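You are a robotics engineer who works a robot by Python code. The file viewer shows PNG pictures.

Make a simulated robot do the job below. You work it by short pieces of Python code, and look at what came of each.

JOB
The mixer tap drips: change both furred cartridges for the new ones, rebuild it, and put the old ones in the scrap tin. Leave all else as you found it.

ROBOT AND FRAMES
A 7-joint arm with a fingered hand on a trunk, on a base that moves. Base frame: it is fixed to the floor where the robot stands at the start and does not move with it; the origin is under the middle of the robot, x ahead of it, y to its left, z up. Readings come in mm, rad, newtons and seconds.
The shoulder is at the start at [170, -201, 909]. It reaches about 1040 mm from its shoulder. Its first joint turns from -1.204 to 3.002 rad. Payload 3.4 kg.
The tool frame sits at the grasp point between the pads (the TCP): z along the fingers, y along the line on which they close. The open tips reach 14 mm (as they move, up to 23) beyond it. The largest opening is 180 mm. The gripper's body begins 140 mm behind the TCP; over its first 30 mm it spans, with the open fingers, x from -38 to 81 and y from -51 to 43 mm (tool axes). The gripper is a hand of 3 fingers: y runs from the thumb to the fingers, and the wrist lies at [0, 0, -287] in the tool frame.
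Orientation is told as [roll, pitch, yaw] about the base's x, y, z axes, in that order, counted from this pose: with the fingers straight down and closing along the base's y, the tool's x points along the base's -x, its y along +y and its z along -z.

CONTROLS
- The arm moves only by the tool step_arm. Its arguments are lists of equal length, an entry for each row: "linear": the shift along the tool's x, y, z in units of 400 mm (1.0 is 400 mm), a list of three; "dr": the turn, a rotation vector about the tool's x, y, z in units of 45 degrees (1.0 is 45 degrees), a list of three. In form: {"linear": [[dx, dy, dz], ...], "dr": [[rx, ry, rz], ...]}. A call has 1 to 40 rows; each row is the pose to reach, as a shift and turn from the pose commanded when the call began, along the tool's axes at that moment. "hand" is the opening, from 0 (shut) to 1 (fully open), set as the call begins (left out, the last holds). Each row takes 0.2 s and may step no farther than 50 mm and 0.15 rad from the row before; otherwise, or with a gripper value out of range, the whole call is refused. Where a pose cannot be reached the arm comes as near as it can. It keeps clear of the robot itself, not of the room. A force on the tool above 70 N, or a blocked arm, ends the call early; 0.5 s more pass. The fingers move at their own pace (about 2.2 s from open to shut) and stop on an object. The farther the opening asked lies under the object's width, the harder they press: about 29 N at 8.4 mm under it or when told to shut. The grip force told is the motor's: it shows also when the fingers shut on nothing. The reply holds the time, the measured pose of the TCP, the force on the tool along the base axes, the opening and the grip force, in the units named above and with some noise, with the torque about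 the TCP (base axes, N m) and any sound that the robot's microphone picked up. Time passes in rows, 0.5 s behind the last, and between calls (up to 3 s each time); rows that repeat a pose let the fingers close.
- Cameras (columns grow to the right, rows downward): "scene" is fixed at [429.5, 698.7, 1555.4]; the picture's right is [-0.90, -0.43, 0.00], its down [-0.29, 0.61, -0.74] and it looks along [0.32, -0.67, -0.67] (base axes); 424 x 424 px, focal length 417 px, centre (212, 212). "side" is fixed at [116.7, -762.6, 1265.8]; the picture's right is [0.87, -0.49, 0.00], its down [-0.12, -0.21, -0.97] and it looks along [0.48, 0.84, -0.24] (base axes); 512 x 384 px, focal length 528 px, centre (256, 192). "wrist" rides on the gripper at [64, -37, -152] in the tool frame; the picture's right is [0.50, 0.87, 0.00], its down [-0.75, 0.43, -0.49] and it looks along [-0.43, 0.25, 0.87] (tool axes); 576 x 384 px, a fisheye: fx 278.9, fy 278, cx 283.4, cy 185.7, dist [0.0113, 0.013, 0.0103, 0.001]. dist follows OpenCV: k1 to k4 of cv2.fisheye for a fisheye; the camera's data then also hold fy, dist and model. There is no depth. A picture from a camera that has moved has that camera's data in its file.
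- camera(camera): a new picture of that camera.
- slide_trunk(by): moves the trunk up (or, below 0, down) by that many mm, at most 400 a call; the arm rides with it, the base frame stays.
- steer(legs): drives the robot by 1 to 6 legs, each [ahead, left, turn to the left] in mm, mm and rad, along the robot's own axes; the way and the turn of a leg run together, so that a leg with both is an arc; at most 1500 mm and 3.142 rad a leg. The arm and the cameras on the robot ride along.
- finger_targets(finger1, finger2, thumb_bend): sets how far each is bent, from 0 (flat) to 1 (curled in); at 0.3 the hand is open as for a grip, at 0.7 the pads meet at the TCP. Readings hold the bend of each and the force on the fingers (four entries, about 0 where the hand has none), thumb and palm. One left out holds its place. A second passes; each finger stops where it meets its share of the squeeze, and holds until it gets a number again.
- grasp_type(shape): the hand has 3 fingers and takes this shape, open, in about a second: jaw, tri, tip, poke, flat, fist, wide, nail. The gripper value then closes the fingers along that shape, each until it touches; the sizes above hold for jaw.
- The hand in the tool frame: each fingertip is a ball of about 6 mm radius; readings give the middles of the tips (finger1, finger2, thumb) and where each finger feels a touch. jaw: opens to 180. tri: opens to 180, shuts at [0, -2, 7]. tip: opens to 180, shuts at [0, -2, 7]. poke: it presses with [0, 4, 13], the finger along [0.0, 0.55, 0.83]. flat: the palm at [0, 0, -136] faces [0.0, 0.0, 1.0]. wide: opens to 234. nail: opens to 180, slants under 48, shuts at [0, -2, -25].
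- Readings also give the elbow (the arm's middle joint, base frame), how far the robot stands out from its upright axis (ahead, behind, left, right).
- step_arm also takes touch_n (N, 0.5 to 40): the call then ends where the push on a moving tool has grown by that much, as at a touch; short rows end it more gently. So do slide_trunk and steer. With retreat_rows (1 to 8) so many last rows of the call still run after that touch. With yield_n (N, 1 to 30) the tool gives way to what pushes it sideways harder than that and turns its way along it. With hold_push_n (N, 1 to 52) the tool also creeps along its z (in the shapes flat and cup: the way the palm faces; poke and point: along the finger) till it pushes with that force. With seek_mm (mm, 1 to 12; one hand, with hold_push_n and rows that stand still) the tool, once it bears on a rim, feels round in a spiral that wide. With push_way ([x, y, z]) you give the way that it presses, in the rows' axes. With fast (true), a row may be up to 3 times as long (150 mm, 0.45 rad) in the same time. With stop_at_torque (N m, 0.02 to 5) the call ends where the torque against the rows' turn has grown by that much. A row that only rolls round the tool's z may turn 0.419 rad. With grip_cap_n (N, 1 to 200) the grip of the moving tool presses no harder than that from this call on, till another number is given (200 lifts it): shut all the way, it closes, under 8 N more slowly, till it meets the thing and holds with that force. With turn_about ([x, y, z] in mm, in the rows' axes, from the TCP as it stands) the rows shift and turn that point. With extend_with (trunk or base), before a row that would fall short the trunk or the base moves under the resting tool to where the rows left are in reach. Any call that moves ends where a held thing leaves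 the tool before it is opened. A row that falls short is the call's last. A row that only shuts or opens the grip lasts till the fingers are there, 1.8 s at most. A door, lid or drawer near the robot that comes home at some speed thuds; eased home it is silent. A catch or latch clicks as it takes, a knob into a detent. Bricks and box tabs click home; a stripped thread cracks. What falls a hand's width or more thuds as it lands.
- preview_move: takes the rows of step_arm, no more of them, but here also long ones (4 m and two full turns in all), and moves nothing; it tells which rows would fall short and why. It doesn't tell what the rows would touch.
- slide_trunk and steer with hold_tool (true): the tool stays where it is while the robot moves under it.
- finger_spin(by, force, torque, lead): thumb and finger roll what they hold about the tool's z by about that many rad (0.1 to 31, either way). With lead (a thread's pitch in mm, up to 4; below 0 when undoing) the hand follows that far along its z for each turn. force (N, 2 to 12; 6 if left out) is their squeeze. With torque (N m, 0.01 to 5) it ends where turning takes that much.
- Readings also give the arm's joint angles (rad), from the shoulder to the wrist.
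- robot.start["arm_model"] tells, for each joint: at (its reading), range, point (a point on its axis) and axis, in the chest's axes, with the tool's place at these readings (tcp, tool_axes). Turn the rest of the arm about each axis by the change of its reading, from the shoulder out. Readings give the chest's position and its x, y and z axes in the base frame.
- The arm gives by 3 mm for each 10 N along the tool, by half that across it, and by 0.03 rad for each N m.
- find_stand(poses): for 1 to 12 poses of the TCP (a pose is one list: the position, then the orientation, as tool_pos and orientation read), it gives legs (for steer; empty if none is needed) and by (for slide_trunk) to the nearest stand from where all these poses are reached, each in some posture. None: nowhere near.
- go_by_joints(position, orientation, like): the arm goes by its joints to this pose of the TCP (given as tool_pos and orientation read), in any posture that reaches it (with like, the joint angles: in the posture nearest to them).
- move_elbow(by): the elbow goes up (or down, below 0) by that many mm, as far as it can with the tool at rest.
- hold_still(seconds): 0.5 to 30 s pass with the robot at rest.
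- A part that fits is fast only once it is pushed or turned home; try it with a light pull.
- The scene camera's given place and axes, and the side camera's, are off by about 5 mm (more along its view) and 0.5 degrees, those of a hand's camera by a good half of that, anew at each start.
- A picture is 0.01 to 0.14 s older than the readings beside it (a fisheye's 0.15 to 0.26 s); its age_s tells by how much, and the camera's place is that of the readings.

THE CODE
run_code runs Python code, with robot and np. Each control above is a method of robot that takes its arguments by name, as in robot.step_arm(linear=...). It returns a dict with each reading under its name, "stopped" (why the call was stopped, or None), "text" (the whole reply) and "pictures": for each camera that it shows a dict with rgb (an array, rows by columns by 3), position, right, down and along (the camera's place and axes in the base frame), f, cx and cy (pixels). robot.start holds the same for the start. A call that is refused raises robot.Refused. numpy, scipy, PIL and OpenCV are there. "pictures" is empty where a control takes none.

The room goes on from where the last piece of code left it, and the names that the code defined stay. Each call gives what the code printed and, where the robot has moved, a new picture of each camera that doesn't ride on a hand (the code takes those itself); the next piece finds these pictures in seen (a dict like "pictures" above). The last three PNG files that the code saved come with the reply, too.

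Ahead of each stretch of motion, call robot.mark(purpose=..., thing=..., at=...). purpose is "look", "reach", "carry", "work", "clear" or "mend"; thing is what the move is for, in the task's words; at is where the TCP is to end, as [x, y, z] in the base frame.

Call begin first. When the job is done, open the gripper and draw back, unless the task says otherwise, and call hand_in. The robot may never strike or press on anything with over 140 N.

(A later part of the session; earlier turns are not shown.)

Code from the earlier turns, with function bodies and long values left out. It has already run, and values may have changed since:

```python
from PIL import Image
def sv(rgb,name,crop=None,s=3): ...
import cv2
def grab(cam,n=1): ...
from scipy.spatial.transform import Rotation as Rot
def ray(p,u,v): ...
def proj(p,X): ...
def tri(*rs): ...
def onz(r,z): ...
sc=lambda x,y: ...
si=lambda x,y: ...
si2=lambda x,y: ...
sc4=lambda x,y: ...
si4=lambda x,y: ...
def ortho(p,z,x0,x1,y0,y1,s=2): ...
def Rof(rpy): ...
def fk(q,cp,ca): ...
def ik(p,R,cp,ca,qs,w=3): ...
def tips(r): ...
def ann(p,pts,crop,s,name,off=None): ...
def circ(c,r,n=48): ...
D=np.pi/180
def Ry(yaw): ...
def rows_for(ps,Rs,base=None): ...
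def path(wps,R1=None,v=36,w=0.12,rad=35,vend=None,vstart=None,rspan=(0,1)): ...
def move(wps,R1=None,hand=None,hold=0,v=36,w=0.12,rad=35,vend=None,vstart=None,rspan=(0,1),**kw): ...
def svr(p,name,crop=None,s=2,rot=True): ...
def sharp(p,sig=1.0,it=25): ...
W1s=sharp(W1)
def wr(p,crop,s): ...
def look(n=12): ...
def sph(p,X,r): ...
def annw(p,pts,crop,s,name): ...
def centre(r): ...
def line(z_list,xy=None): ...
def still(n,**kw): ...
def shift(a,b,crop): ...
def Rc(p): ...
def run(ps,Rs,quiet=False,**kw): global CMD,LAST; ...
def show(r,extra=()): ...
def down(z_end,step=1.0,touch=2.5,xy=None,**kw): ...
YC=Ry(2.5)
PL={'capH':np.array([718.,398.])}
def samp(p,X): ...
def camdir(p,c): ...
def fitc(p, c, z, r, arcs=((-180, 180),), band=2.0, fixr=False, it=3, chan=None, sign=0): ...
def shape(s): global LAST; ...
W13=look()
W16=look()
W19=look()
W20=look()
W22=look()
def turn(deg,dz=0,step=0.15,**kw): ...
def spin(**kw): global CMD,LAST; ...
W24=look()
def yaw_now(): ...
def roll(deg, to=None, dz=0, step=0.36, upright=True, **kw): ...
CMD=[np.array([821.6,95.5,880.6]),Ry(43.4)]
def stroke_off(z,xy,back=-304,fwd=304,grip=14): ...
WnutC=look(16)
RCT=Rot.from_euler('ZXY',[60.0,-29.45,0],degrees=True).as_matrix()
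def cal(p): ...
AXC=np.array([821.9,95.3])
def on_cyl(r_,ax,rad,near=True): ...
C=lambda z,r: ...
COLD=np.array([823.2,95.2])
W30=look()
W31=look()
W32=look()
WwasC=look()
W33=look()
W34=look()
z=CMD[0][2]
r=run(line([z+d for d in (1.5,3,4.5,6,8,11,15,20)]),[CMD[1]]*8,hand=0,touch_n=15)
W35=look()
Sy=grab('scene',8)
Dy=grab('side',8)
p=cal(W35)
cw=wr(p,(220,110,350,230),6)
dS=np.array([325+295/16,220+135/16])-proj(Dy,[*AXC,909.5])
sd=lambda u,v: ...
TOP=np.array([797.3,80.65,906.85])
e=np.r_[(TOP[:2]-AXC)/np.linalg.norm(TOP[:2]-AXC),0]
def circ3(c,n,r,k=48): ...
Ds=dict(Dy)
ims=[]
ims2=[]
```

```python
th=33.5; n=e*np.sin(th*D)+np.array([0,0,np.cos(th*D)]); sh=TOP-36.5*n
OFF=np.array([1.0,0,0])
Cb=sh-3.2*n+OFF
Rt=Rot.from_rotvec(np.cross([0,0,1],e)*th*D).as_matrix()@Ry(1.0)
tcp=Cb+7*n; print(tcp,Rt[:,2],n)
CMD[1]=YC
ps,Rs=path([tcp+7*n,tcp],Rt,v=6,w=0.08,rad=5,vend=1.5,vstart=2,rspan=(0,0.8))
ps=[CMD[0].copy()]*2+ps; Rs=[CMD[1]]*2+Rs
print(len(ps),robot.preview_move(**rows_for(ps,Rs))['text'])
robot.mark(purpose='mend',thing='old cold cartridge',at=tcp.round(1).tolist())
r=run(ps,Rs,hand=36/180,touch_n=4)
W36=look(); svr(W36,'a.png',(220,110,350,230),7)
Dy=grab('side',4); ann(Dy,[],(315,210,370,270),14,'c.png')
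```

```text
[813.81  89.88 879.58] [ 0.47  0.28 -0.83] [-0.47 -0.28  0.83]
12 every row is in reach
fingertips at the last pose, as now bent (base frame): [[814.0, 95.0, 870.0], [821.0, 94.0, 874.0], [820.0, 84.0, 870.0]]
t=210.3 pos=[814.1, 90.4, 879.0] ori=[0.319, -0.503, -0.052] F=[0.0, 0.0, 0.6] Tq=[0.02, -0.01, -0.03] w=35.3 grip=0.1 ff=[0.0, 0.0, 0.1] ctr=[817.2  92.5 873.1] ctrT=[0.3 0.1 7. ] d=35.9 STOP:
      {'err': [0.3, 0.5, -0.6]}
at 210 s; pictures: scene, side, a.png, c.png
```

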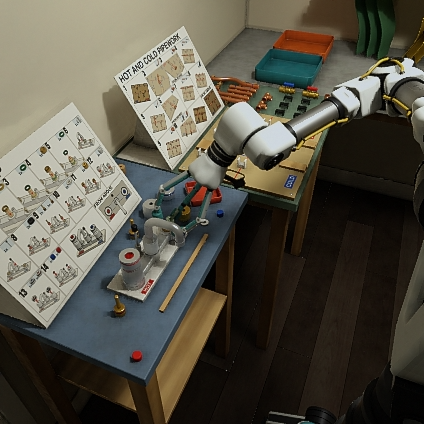

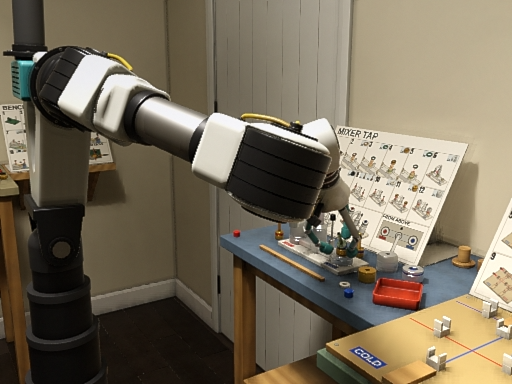

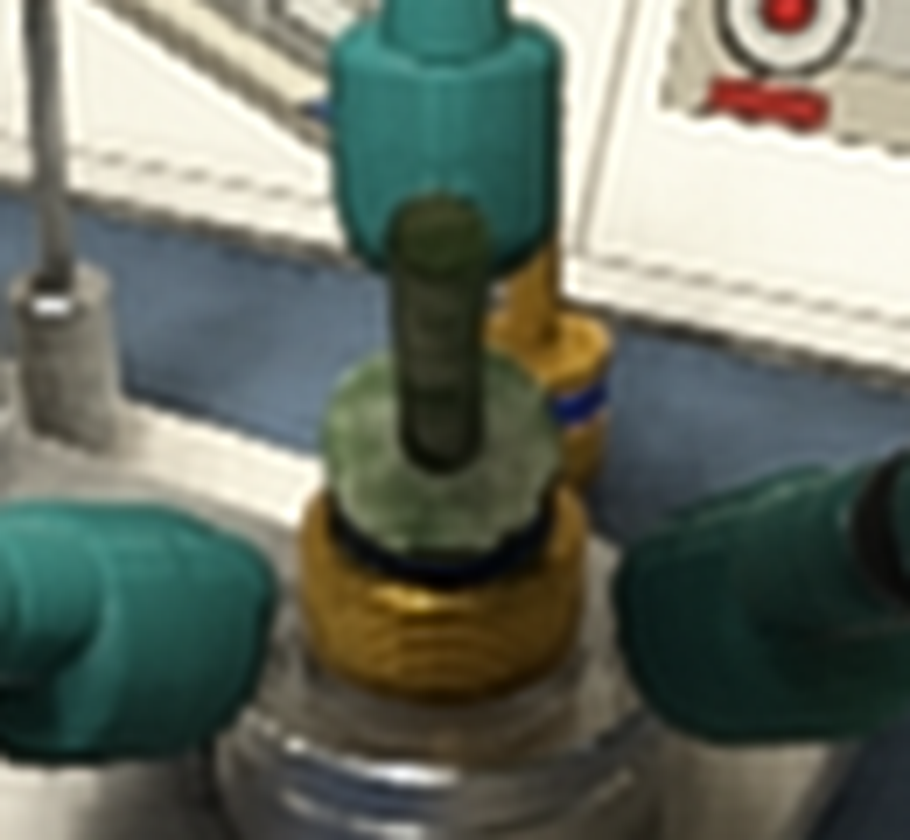

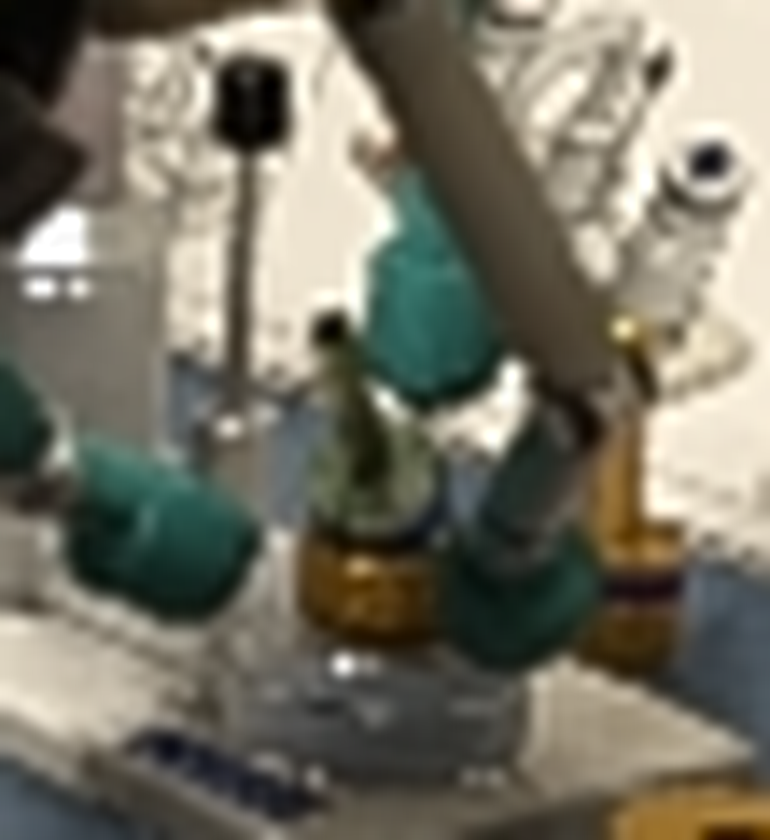

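```python
CMD[0]=CMD[0]+0.8*n
r=still(7,hand=0,grip_cap_n=9); print(r['fingertips'])
W37=look(); svr(W37,'a.png',(220,110,350,230),7)
```

```text
t=212.7 pos=[813.9, 90.6, 879.0] ori=[0.319, -0.503, -0.052] F=[-0.38, 0.13, -0.03] Tq=[-0.02, 0.01, -0.02] w=18.2 grip=8.9 ff=[8.4, 8.5, 8.8] ctr=[818.3  93.6 874.3] ctrT=[-1.4  1.1  6.9] d=17.4 STOP:
      {'touch': [[7.6, 5.0, 8.2], [-10.6, 5.9, 7.4], [0.7, -9.3, 6.7]], 'err': [0.4, 0.8, -1.0]}
[[12.1, 6.9, 6.7], [-14.5, 7.8, 7.5], [-0.2, -13.5, 6.5]]
at 213 s; pictures: scene, side, a.png
```

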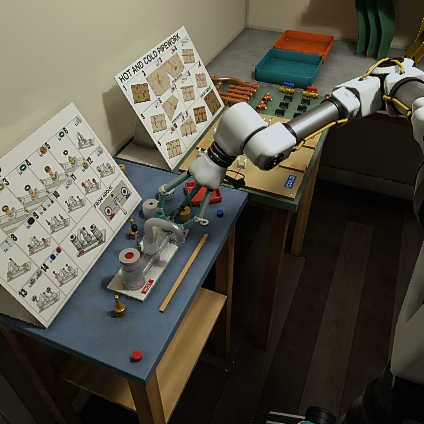

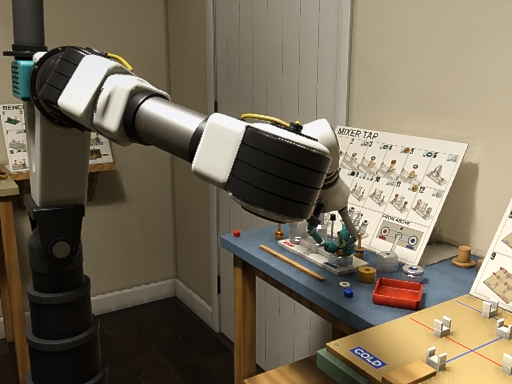

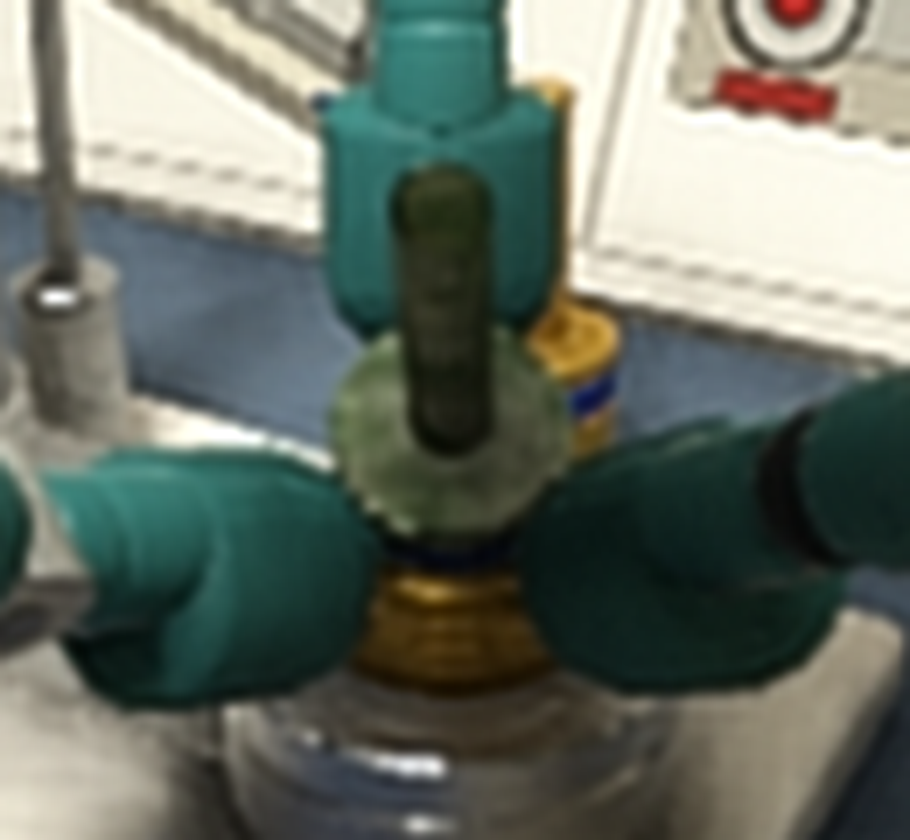

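```python
robot.mark(purpose='carry',thing='old cold cartridge',at=[905,198,846])
p0=CMD[0]; u=(n+[0,0,1]); u/=np.linalg.norm(u)
ps=[p0+u*d for d in (1.5,3.5,6,9,13,18)]
r=run(ps,[CMD[1]]*6,hand=0,touch_n=6)
if r['stopped'] is None:
    r=move([[822,95,945]],YC,v=10,w=0.11,vstart=5,vend=6)
W38=look(); svr(W38,'a.png',(210,70,360,230),6)
Dy=grab('side',4); ann(Dy,[],(315,185,375,275),10,'c.png')
```

```text
t=214.6 pos=[811.5, 86.7, 896.4] ori=[0.319, -0.503, -0.052] F=[-0.2, 0.6, -1.0] Tq=[-0.02, -0.01, -0.01] w=18.3 grip=9.0 ff=[7.3, 8.6, 9.1] ctr=[816.7  88.1 891.4] ctrT=[-2.  -0.5  7.1] d=18.0 STOP:
      {'touch': [[8.2, 5.2, 7.1], [-10.5, 5.6, 7.2], [0.4, -10.8, 7.3]], 'err': [2.3, -0.8, -0.5]}
t=216.3 pos=[822.0, 94.3, 945.1] ori=[-0.003, -0.003, 0.049] F=[0.3, 0.8, -0.5] Tq=[0.05, 0.03, 0.03] w=18.4 grip=9.0 ff=[7.5, 8.4, 8.8] ctr=[824.   93.9 937.9] ctrT=[-2.  -0.5  7.2] d=18.0 STOP:
      {'touch': [[8.4, 3.9, 7.0], [-11.3, 6.4, 6.1], [0.3, -11.5, 7.4]], 'err': [0.0, -0.7, 0.1]}
at 216 s; pictures: scene, side, a.png, c.png
```

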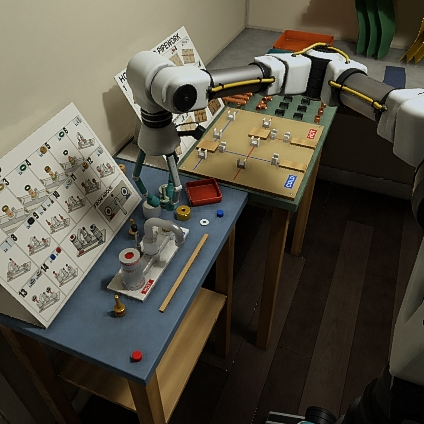

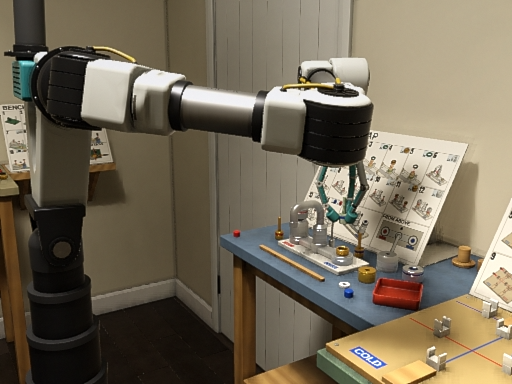

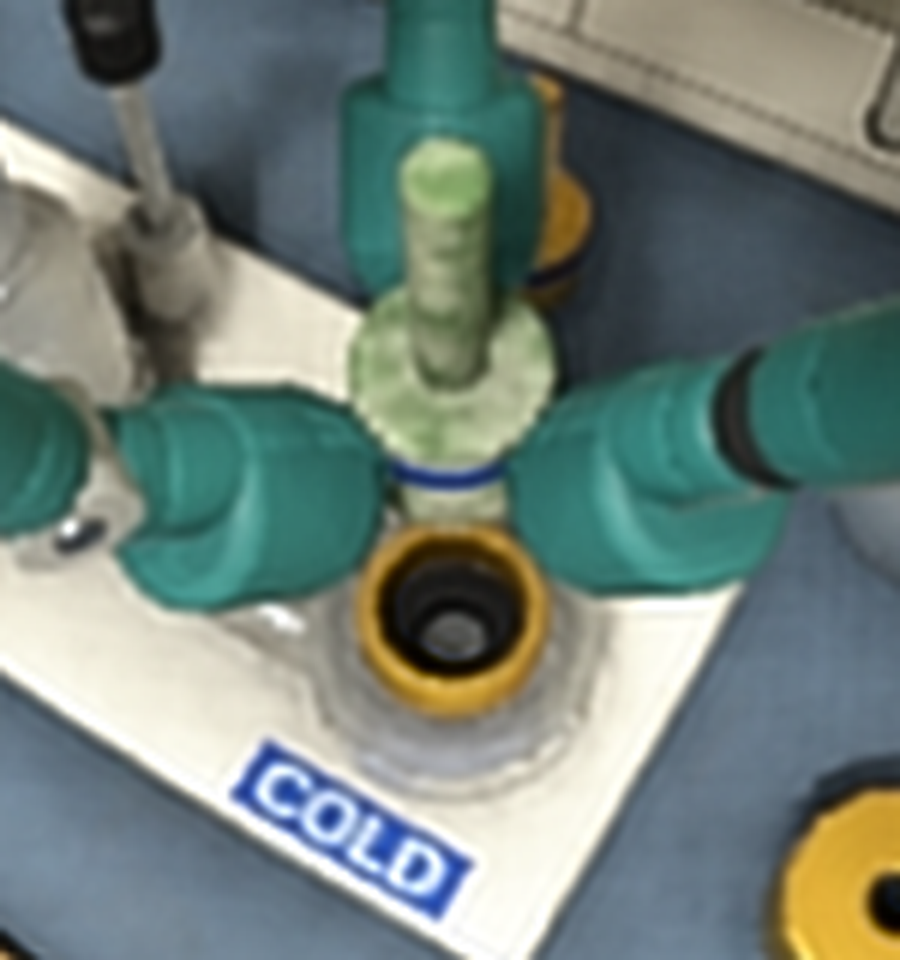

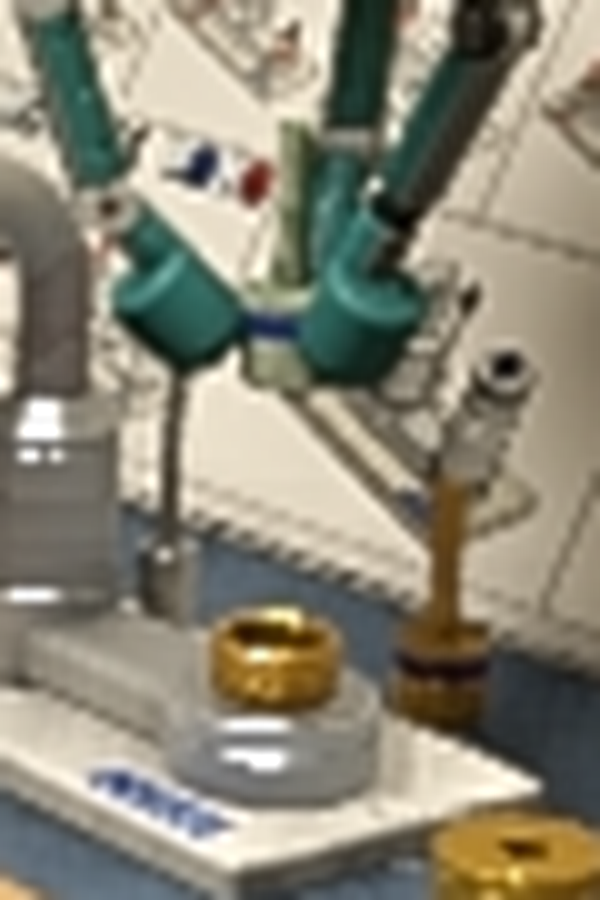

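```python
p=cal(W38); print('seat in',fitc(p,AXC,864.5,11.5,((-180,180),),band=1.5),'out',fitc(p,AXC,863.5,14.3,((60,300),),band=1.5))
r=move([[903,125,950],[905,200,935],[905,200,851]],YC,v=28,rad=35,vend=5,vstart=8)
r=down(836,touch=2.0)
PL['oldC_cmd']=CMD[0].copy()
Wx=look(); svr(Wx,'a.png',(170,60,400,280),4)
```

```text
seat in (array([821.34,  94.97]), 11.8, 0.22, 50) out (array([821.62,  95.34]), 13.41, 0.15, 36)
t=219.0 pos=[904.7, 200.8, 853.1] ori=[0.001, -0.008, 0.051] F=[-0.6, 0.9, -0.3] Tq=[0.03, 0.01, -0.03] w=18.2 grip=8.7 ff=[7.1, 8.8, 8.7] ctr=[906.2 200.1 846.1] ctrT=[-1.4 -0.8  7. ] d=17.4 STOP:
      {'touch': [[7.4, 3.8, 6.9], [-11.3, 5.0, 7.4], [0.1, -10.7, 7.2]], 'err': [-0.3, 0.8, 2.1]}
t=222.2 pos=[903.8, 200.0, 841.2] ori=[0.001, -0.008, 0.051] F=[0.1, 0.2, -0.9] Tq=[-0.01, 0.0, 0.0] w=18.5 grip=8.9 ff=[7.0, 9.1, 9.3] ctr=[905.3 199.3 834.2] ctrT=[-1.4 -0.8  7. ] d=17.4 STOP:stopped in row 13: the force on the tool changed by as much as was asked; the commanded pose now lies on the r
      {'touch': [[7.7, 3.7, 6.6], [-10.8, 4.9, 7.0], [0.4, -11.2, 7.7]], 'err': [-1.1, -0.3, 5.2]}
at 222 s; pictures: scene, side, a.png
```

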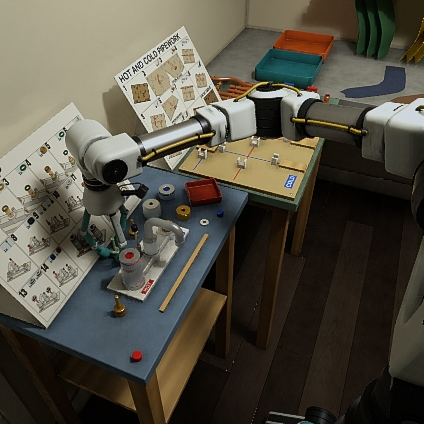

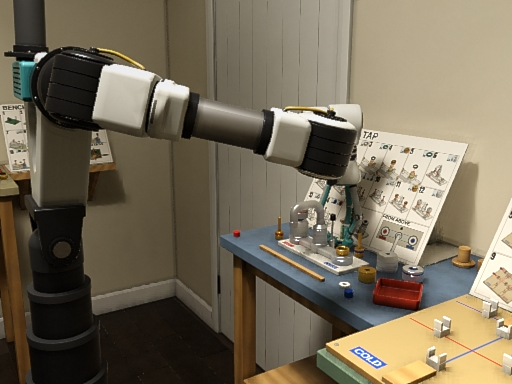

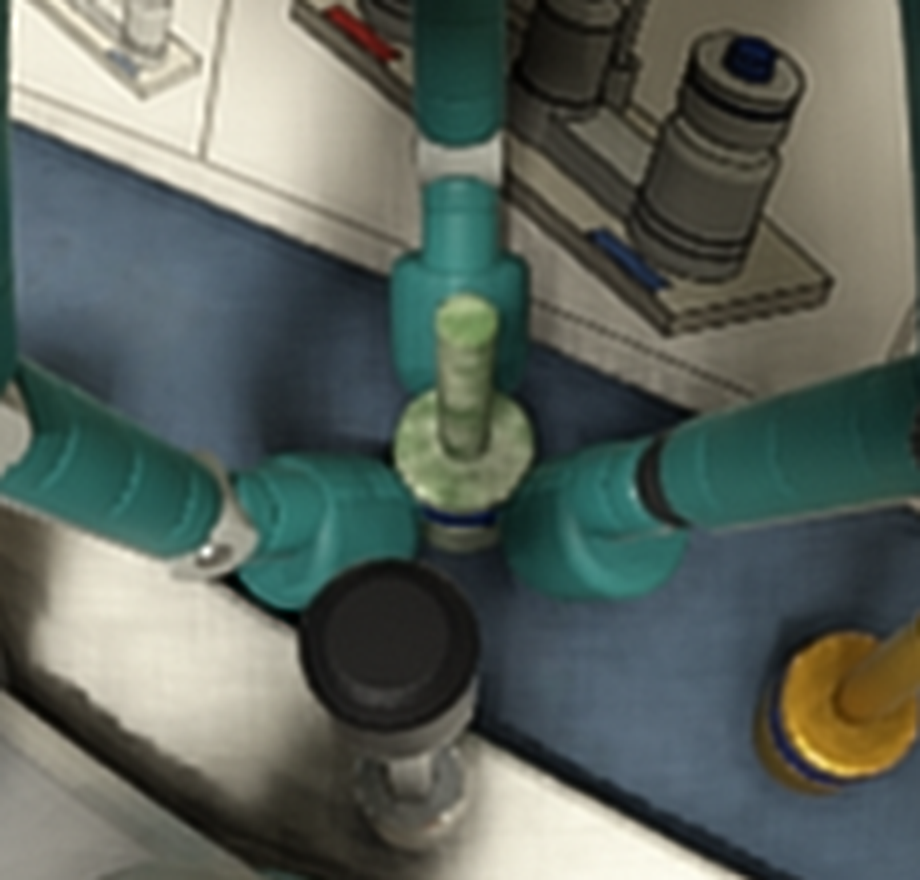

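```python
robot.mark(purpose='clear',thing='old cold cartridge',at=[905,200,841])
r=still(2,hand=32/180)
WoldC=look(); svr(WoldC,'b.png',(170,60,400,280),3)
for nm,pp in [('W1',W1s),('W16',W16),('W24',W24),('Wx',Wx)]:
    print(nm,fitc(cal(pp),[898.5,133.5],842.3,10.6,((100,260),),band=2.5,chan=[1,0,-1]))
NC=np.array([899.6,133.3])
robot.mark(purpose='reach',thing='new cold cartridge',at=[*NC,845])
p=CMD[0]
r=move([[p[0],p[1],925],[*NC,925],[*NC,880]],YC,v=24,rad=22,vend=6,vstart=8)
W40=look(); svr(W40,'a.png',(210,70,360,230),6)
p=cal(W40); print(fitc(p,NC,842.3,10.6,((30,330),),band=2.5,chan=[1,0,-1]),fitc(p,NC,879,3.4,((-90,90),),band=2.5,chan=[1,0,-1]))
```

```text
t=223.6 pos=[903.6, 199.6, 840.8] ori=[0.001, -0.008, 0.051] F=[0.06, 0.07, 0.22] Tq=[-0.04, -0.02, 0.0] w=31.8 grip=0.0 ff=[0.0, 0.0, 0.0] ctr=[904.  200.1 833.5] ctrT=[-0.4  0.5  7.3] d=31.6 STOP:
      {'err': [-1.3, -0.7, -0.7]}
W1 (array([898.4 , 131.46]), 10.82, 0.1, 38)
W16 (array([896.56, 128.97]), 9.36, 0.05, 40)
W24 (array([891.87, 129.85]), 6.15, 0.12, 30)
Wx (array([898.54, 132.67]), 10.03, 0.07, 40)
t=226.0 pos=[900.5, 133.1, 880.3] ori=[0.001, -0.008, 0.051] F=[0.2, 0.5, -0.2] Tq=[-0.01, 0.01, 0.01] w=31.9 grip=0.0 ff=[0.0, 0.1, 0.1] ctr=[900.9 133.6 873. ] ctrT=[-0.4  0.5  7.3] d=31.6 STOP:
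      {'err': [0.9, -0.2, 0.3]}
(array([899.76, 128.24]), 10.46, 0.09, 75) (array([898.47, 133.89]), 2.46, 0.1, 42)
at 226 s; pictures: scene, side, b.png, a.png
```

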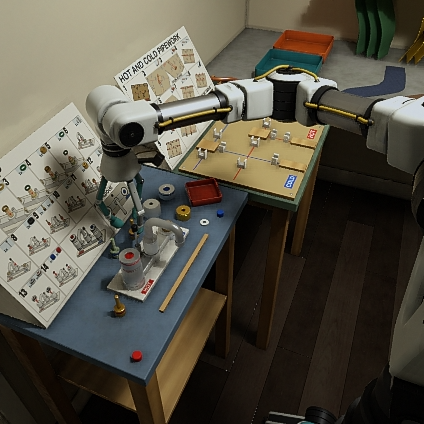

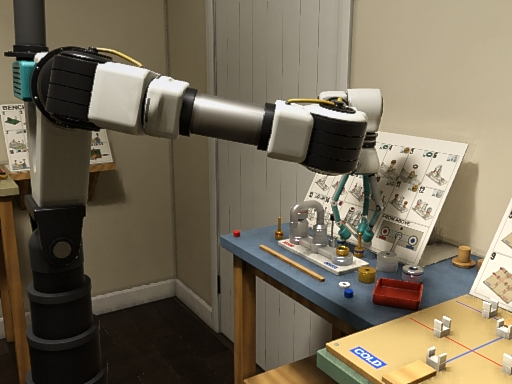

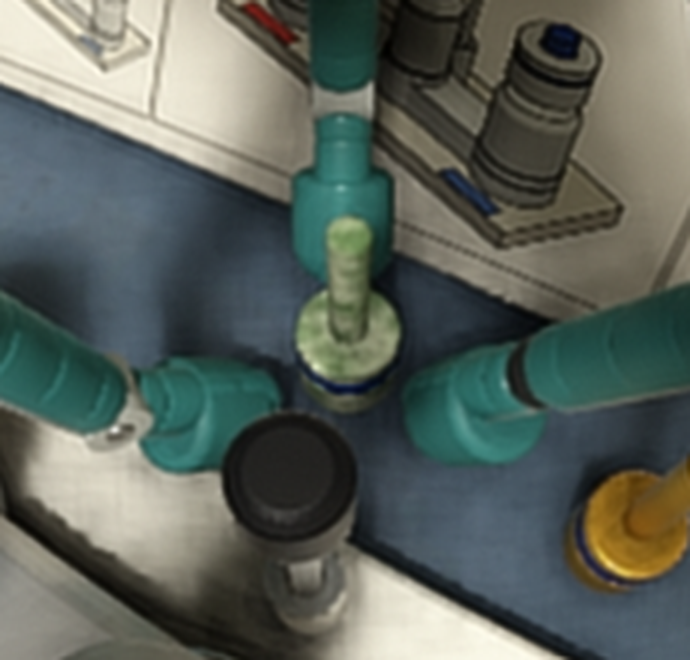

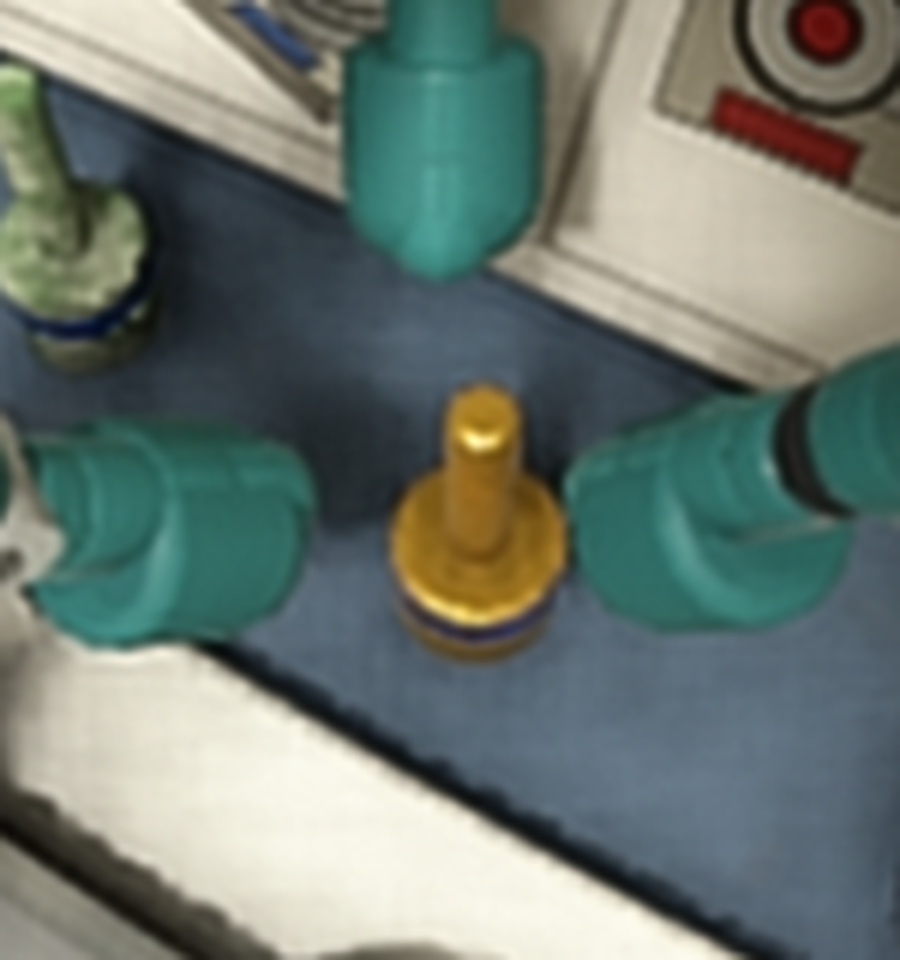

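```python
def Rtool(p): return Rc(p)@RCT.T
def in_tool(p,X): return Rtool(p).T@(np.array(X)-cal(p)['position'])
for nm,pp,g,z,rr in [('W30',W30,AXC,877.3,10.6),('W31',W31,AXC,877.3,10.6),('W32',W32,AXC,891.5,10.6),('WwasC',WwasC,[765,13],825,10.6),('W20',W20,AXC,884.5,17),('W22',W22,AXC,884.5,17)]:
    f=fitc(cal(pp),g,z,rr,((-110,-30),(30,110)),band=2.5); print(nm,f,in_tool(pp,[*f[0],z]),centre(pp['r'])[1])
```

```text
W30 (array([822.46,  95.18]), 10.73, 0.1, 40) [-63.72  38.03 160.09] [-0.12 -0.81  7.5 ]
W31 (array([822.29,  96.27]), 10.68, 0.07, 40) [-63.65  39.01 160.23] [-0.14  0.11  6.97]
W32 (array([823.76,  98.21]), 10.6, 0.09, 40) [-62.52  38.65 158.12] [0.15 0.28 6.63]
WwasC (array([765.32,  14.41]), 10.66, 0.04, 40) [-61.88  37.78 161.49] [-0.38  0.37  7.23]
W20 (array([822.19,  95.48]), 17.05, 0.12, 39) [-64.65  37.96 144.32] [-3.67  0.91  6.53]
W22 (array([822.1 ,  94.61]), 17.11, 0.11, 40) [-59.31  36.12 145.46] [ 1.36 -0.59  6.23]
at 226 s; pictures: none, as the robot has not moved
```

```python
MT=np.array([-61.7,37.3,152.3])
def tcp_cam(p): return cal(p)['position']+Rtool(p)@MT
def axis_at(p,z):
    t=tcp_cam(p); a=Rtool(p)[:,2]; return (t+a*(z-t[2])/a[2])[:2]
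p=cal(W40); f=fitc(p,[899.8,128.2],841,10.6,((30,330),),band=1.5,chan=[1,0,-1]); print(f,tcp_cam(W40),CMD[0])
d=f[0]-tcp_cam(W40)[:2]; tgt=CMD[0][:2]+d; print(d,tgt)
r=move([[*tgt,868],[*tgt,845.7]],v=9,rad=8,vend=2.5,vstart=4)
W41=look(); svr(W41,'a.png',(220,110,350,230),6)
f=fitc(cal(W41),f[0],841,10.6,((30,330),),band=1.5,chan=[1,0,-1]); print(f,tcp_cam(W41))
r=still(7,hand=0,grip_cap_n=8); print(r['fingertips'])
W42=look(); svr(W42,'b.png',(220,110,350,230),6)
```

```text
(array([900.17, 128.48]), 10.54, 0.09, 75) [899.85 133.48 880.03] [899.91 133.23 880.11]
[ 0.32 -4.99] [900.24 128.24]
t=227.3 pos=[901.4, 128.6, 845.9] ori=[0.003, -0.008, 0.051] F=[-0.2, -0.2, -0.1] Tq=[0.03, -0.04, 0.04] w=31.9 grip=0.0 ff=[0.0, 0.0, 0.1] ctr=[901.8 129.1 838.6] ctrT=[-0.4  0.5  7.3] d=31.6 STOP:
      {'err': [1.2, 0.4, 0.2]}
(array([899.55, 128.72]), 10.51, 0.11, 75) [899.72 129.43 845.5 ]
t=229.3 pos=[901.3, 128.6, 845.7] ori=[0.001, -0.008, 0.051] F=[0.01, 0.14, 0.11] Tq=[0.01, 0.01, 0.01] w=18.5 grip=8.0 ff=[6.9, 6.6, 7.4] ctr=[901.6 129.5 838.9] ctrT=[-0.3  0.8  6.8] d=17.9 STOP:
      {'touch': [[9.9, 5.4, 7.0], [-9.2, 5.0, 7.1], [0.2, -10.4, 6.5]], 'err': [0.7, 0.2, -0.1]}
[[12.9, 7.8, 7.0], [-13.8, 7.2, 6.2], [-0.1, -14.1, 7.1]]
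at 229 s; pictures: scene, side, a.png, b.png
```

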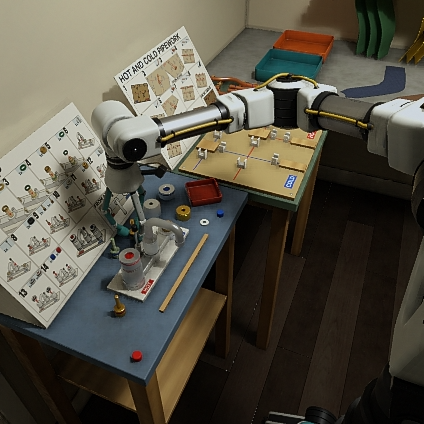

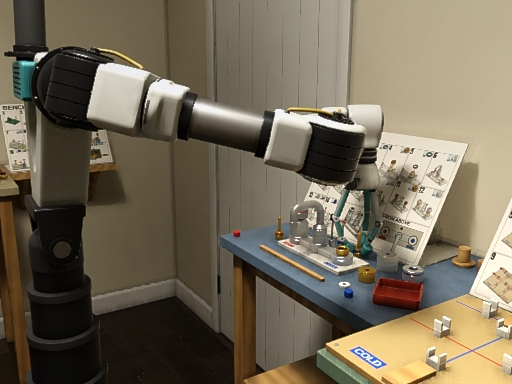

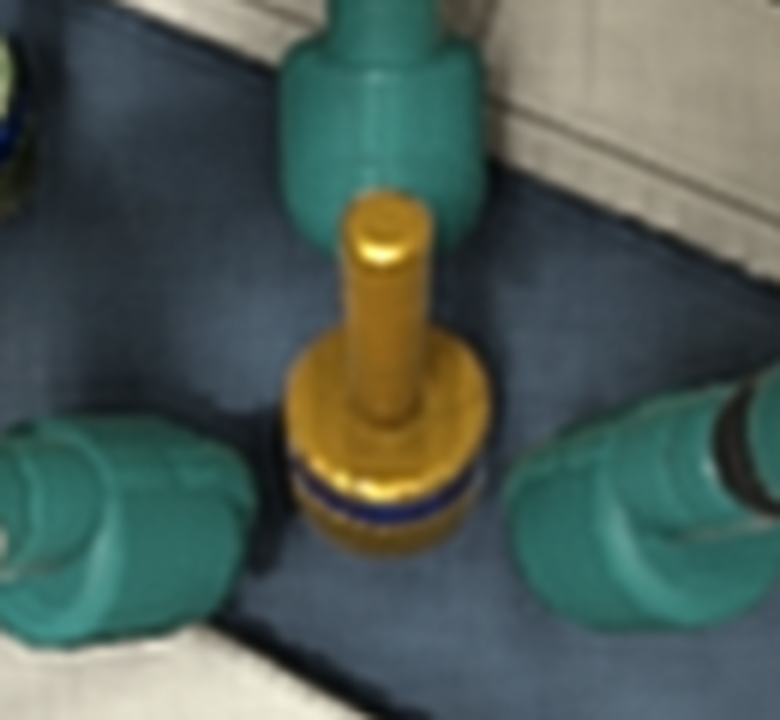

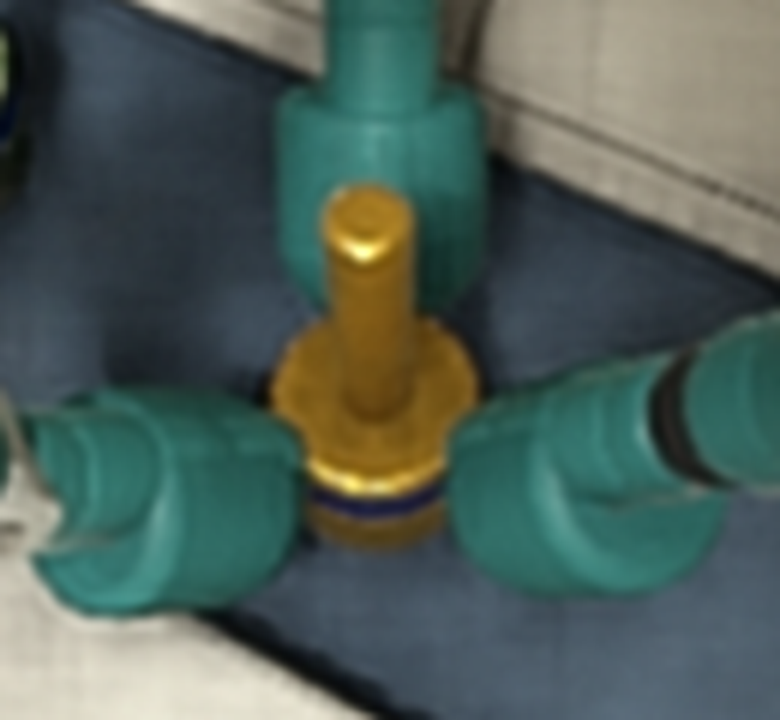

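```python
robot.mark(purpose='carry',thing='new cold cartridge',at=[822.5,95,878])
p=CMD[0]
r=move([[p[0],p[1],925],[822.6,95.0,925],[822.6,95.0,898]],YC,v=24,rad=22,vend=4,vstart=6,hold=1)
W43=look(); svr(W43,'a.png',(220,100,350,220),7)
p=cal(W43); t=tcp_cam(W43); zs=t[2]-4.5
fh=fitc(p,t,zs,10.6,((-100,-35),(35,100)),band=2,chan=[1,0,-1]); ft=fitc(p,t,zs+36,3.4,((-90,90),),band=2.5,chan=[1,-1,0])
fs=fitc(p,AXC,853.5,14.0,((140,220),),band=1.5,fixr=True,chan=[1,0,-1]); fl=fitc(p,AXC,853.5,23,((120,240),),band=1.5,fixr=True)
print(t,fh,ft,fs,fl)
annw(p,[circ([*AXC,864.5],11.8),circ([*AXC,863.5],13.8),circ([*AXC,853.5],23),circ([*fh[0],zs],10.6),circ([*fh[0],zs-20],10.6),circ([*fh[0],zs+36],3.4)],(235,100,335,210),9,'b.png')
```

```text
t=231.9 pos=[822.5, 93.3, 895.8] ori=[0.001, -0.008, 0.051] F=[-0.4, -0.1, -0.3] Tq=[0.0, 0.03, -0.02] w=18.6 grip=7.9 ff=[7.5, 6.5, 7.4] ctr=[822.3  93.8 888.5] ctrT=[0.2 0.5 7.3] d=17.3 STOP:
      {'touch': [[10.1, 6.5, 6.7], [-10.0, 6.1, 6.4], [-0.4, -9.5, 6.7]], 'err': [-0.1, -1.7, -2.2]}
numpy/_core/fromnumeric.py:3860: RuntimeWarning: Mean of empty slice.
  return _methods._mean(a, axis=axis, dtype=dtype,
numpy/_core/_methods.py:144: RuntimeWarning: invalid value encountered in scalar divide
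  ret = ret.dtype.type(ret / rcount)
[822.97  95.26 897.08] (array([823.69,  96.22]), 10.39, 0.01, 34) (array([823.51,  95.98]), 3.95, 0.03, 45) (array([822.9 ,  95.13]), 14.0, nan, 0) (array([821.53,  97.04]), 23.0, 0.15, 19)
at 232 s; pictures: scene, side, a.png, b.png
```

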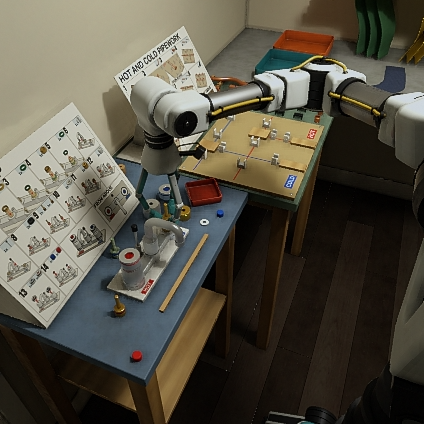

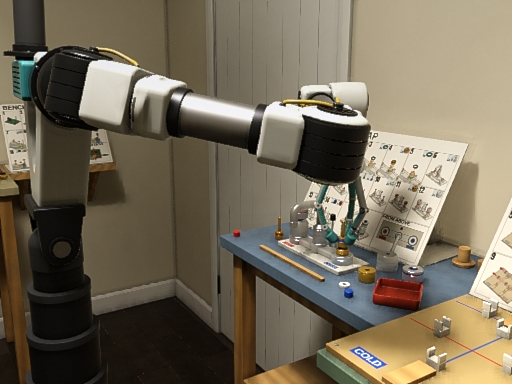

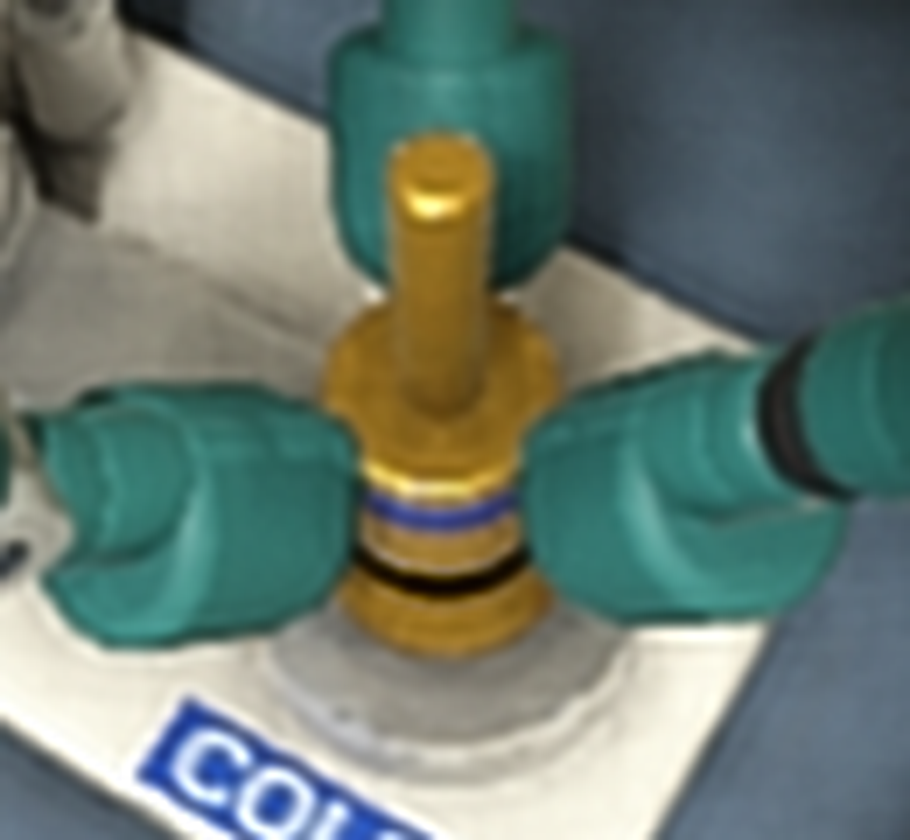

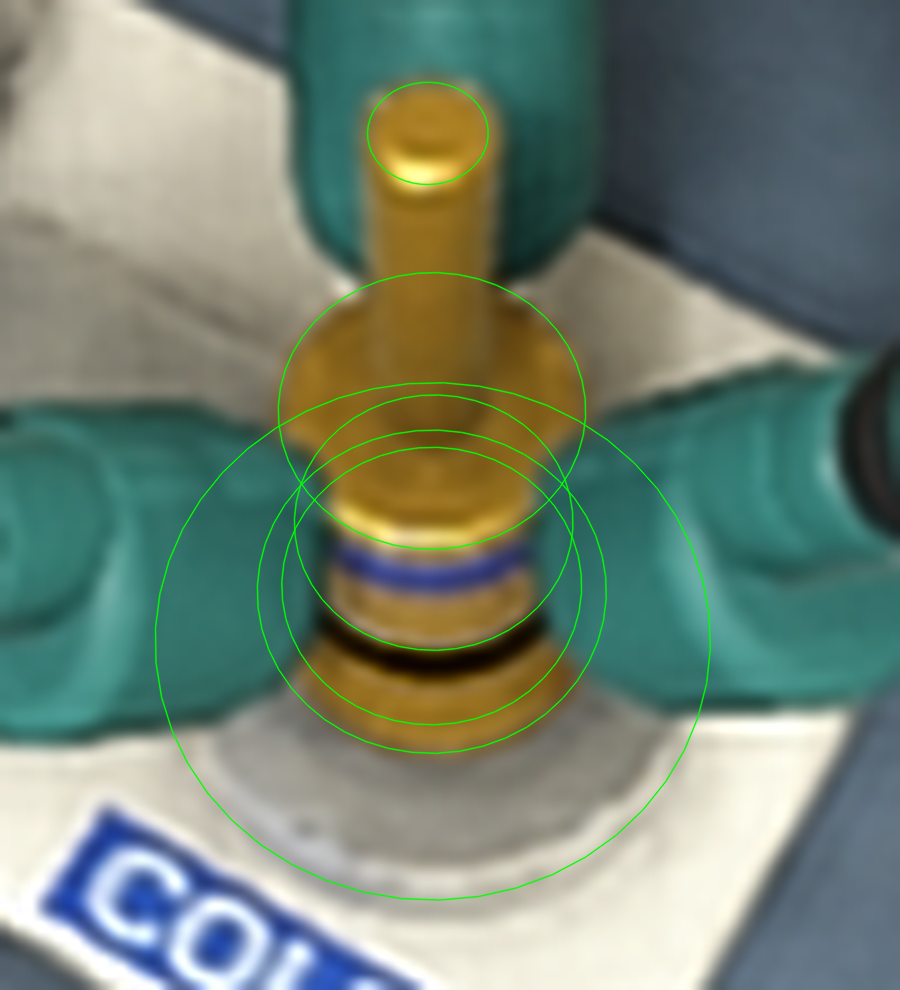

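```python
cs=[circ([*AXC,864.5],11.3),circ([*AXC,864.5],13.4),circ([*AXC,853.5],13.4),circ([*AXC,853.5],21)]
a=ann(cal(W38),cs,(255,90,315,160),10,None)[::-1,::-1]
b=ann(cal(W33),cs+[circ([*AXC,873.5],10.6)],(255,105,315,175),10,None)[::-1,::-1]
Image.fromarray(np.hstack([a,b])).save('a.png')
a=ann(cal(W43),cs,(255,100,315,170),10,None)[::-1,::-1]
b=ann(cal(WnutC),cs+[circ([*AXC,873.5],10.6)],(312,225,382,295),10,None)[::-1,::-1]
Image.fromarray(np.hstack([a,b])).save('b.png')
# static scenery: predicted against seen shift between the two pictures at the seat
for crop in [(255,60,320,105),(325,185,365,235),(215,110,245,150)]:
    u,v=(crop[0]+crop[2])/2,(crop[1]+crop[3])/2; X=onz(ray(cal(W33),u,v),833)
    try: print(crop,shift(W33,W43,crop),'pred',proj(cal(W43),X)-[u,v])
    except Exception as ex: print('fail')
```

```text
(255, 60, 320, 105) (array([1.64, 1.14], dtype=float32), 0.986) pred [ 1.8  -1.26]
(325, 185, 365, 235) (array([ 0.26, -2.3 ], dtype=float32), 0.965) pred [ 0.19 -5.06]
(215, 110, 245, 150) (array([1.77, 2.32], dtype=float32), 0.912) pred [ 3.76 -2.86]
at 232 s; pictures: a.png, b.png
```

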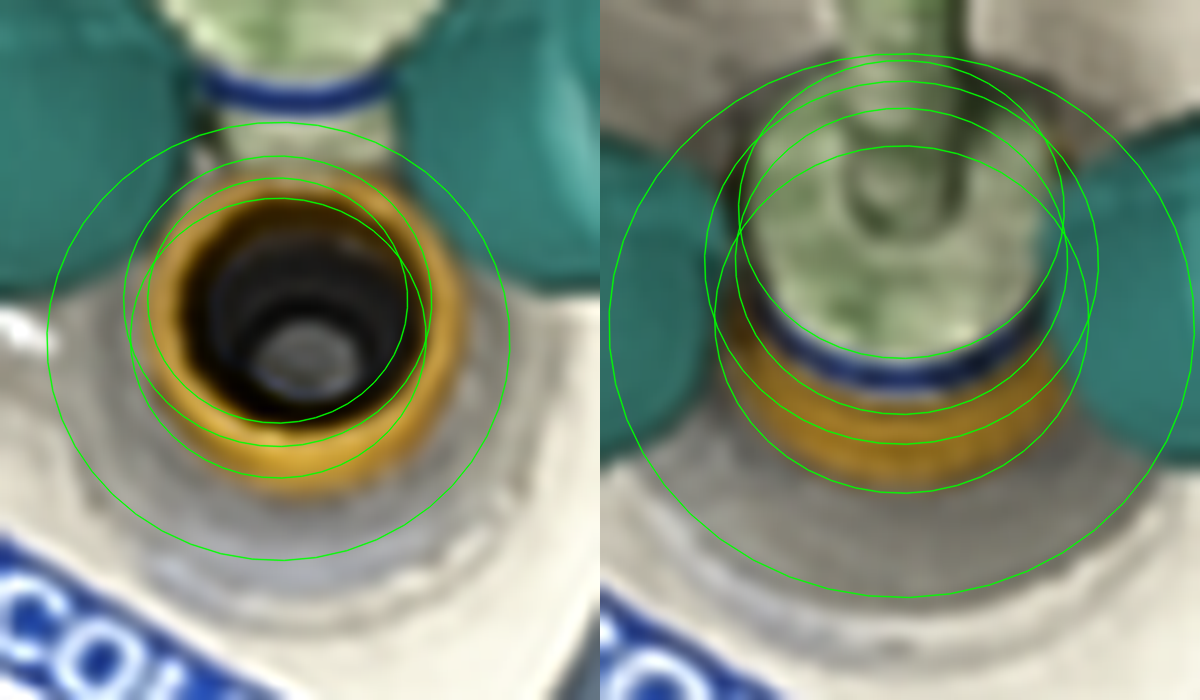

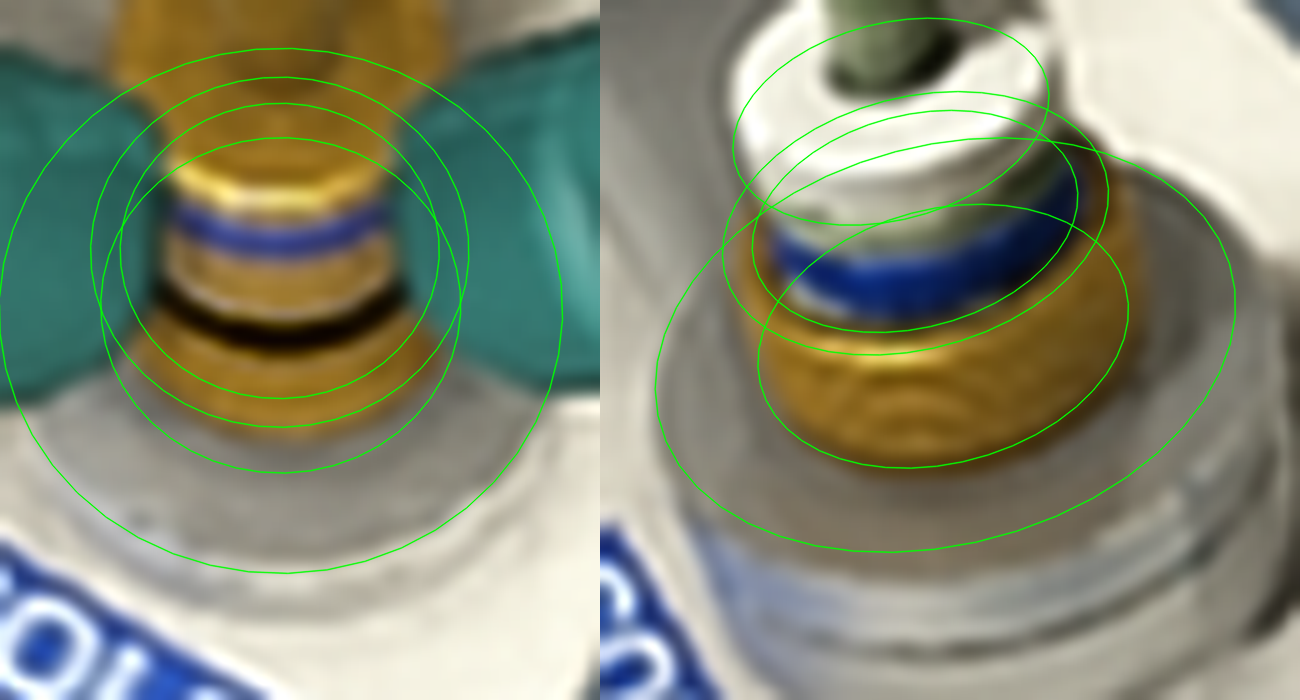

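```python
def patch(p,c,z,hx,hy,s=4):
    xs=c[0]+np.arange(-hx,hx,1/s); ys=c[1]+np.arange(-hy,hy,1/s); Y,X=np.meshgrid(ys,xs)
    return samp(p,np.stack([X,Y,np.full_like(X,z)],-1)).astype(np.float32)
def reg(p,ref,c,z=833,hx=8,hy=22,m=5,chan=(1,0,0)):
    A=patch(cal(ref),c,z,hx,hy)@np.array(chan,np.float32); B=patch(cal(p),c,z,hx+m,hy+m)@np.array(chan,np.float32)
    R=cv2.matchTemplate(B,A,cv2.TM_CCOEFF_NORMED); i,j=np.unravel_index(R.argmax(),R.shape)
    return np.array([i,j])/4-m,round(float(R.max()),2)
LABC=[791,96]
for nm,pp in [('W43',W43),('W38',W38),('W30',W30),('W31',W31),('W19',W19),('W16',W16),('W13',W13)]: print(nm,reg(pp,W33,LABC))
Image.fromarray(np.clip(patch(cal(W33),LABC,833,12,28,8),0,255).astype(np.uint8)[::-1,::-1]).save('b.png')
r=down(876.5,step=1.5,touch=3)
W44=look(); svr(W44,'a.png',(220,100,350,220),7)
```

```text
W43 (array([1.75, 1.  ]), 0.98)
W38 (array([-1., -3.]), 0.97)
W30 (array([-0.25, -0.5 ]), 0.89)
W31 (array([0. , 0.5]), 0.95)
W19 (array([-0.25,  1.25]), 0.99)
W16 (array([0.75, 1.75]), 0.98)
W13 (array([0.5, 1. ]), 0.97)
t=234.3 pos=[822.7, 94.7, 888.1] ori=[0.001, -0.009, 0.051] F=[0.6, -0.7, -0.5] Tq=[-0.02, -0.02, -0.04] w=18.3 grip=8.3 ff=[6.5, 6.8, 7.2] ctr=[822.6  95.7 881.2] ctrT=[0.1 1.  6.9] d=18.2 STOP:stopped in row 9: the force on the tool changed by as much as was asked; the commanded pose now lies on the ro
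      {'touch': [[10.6, 6.0, 7.1], [-8.5, 5.1, 6.4], [-0.4, -9.6, 7.0]], 'err': [0.1, 0.3, 11.6]}
at 234 s; pictures: scene, side, b.png, a.png
```

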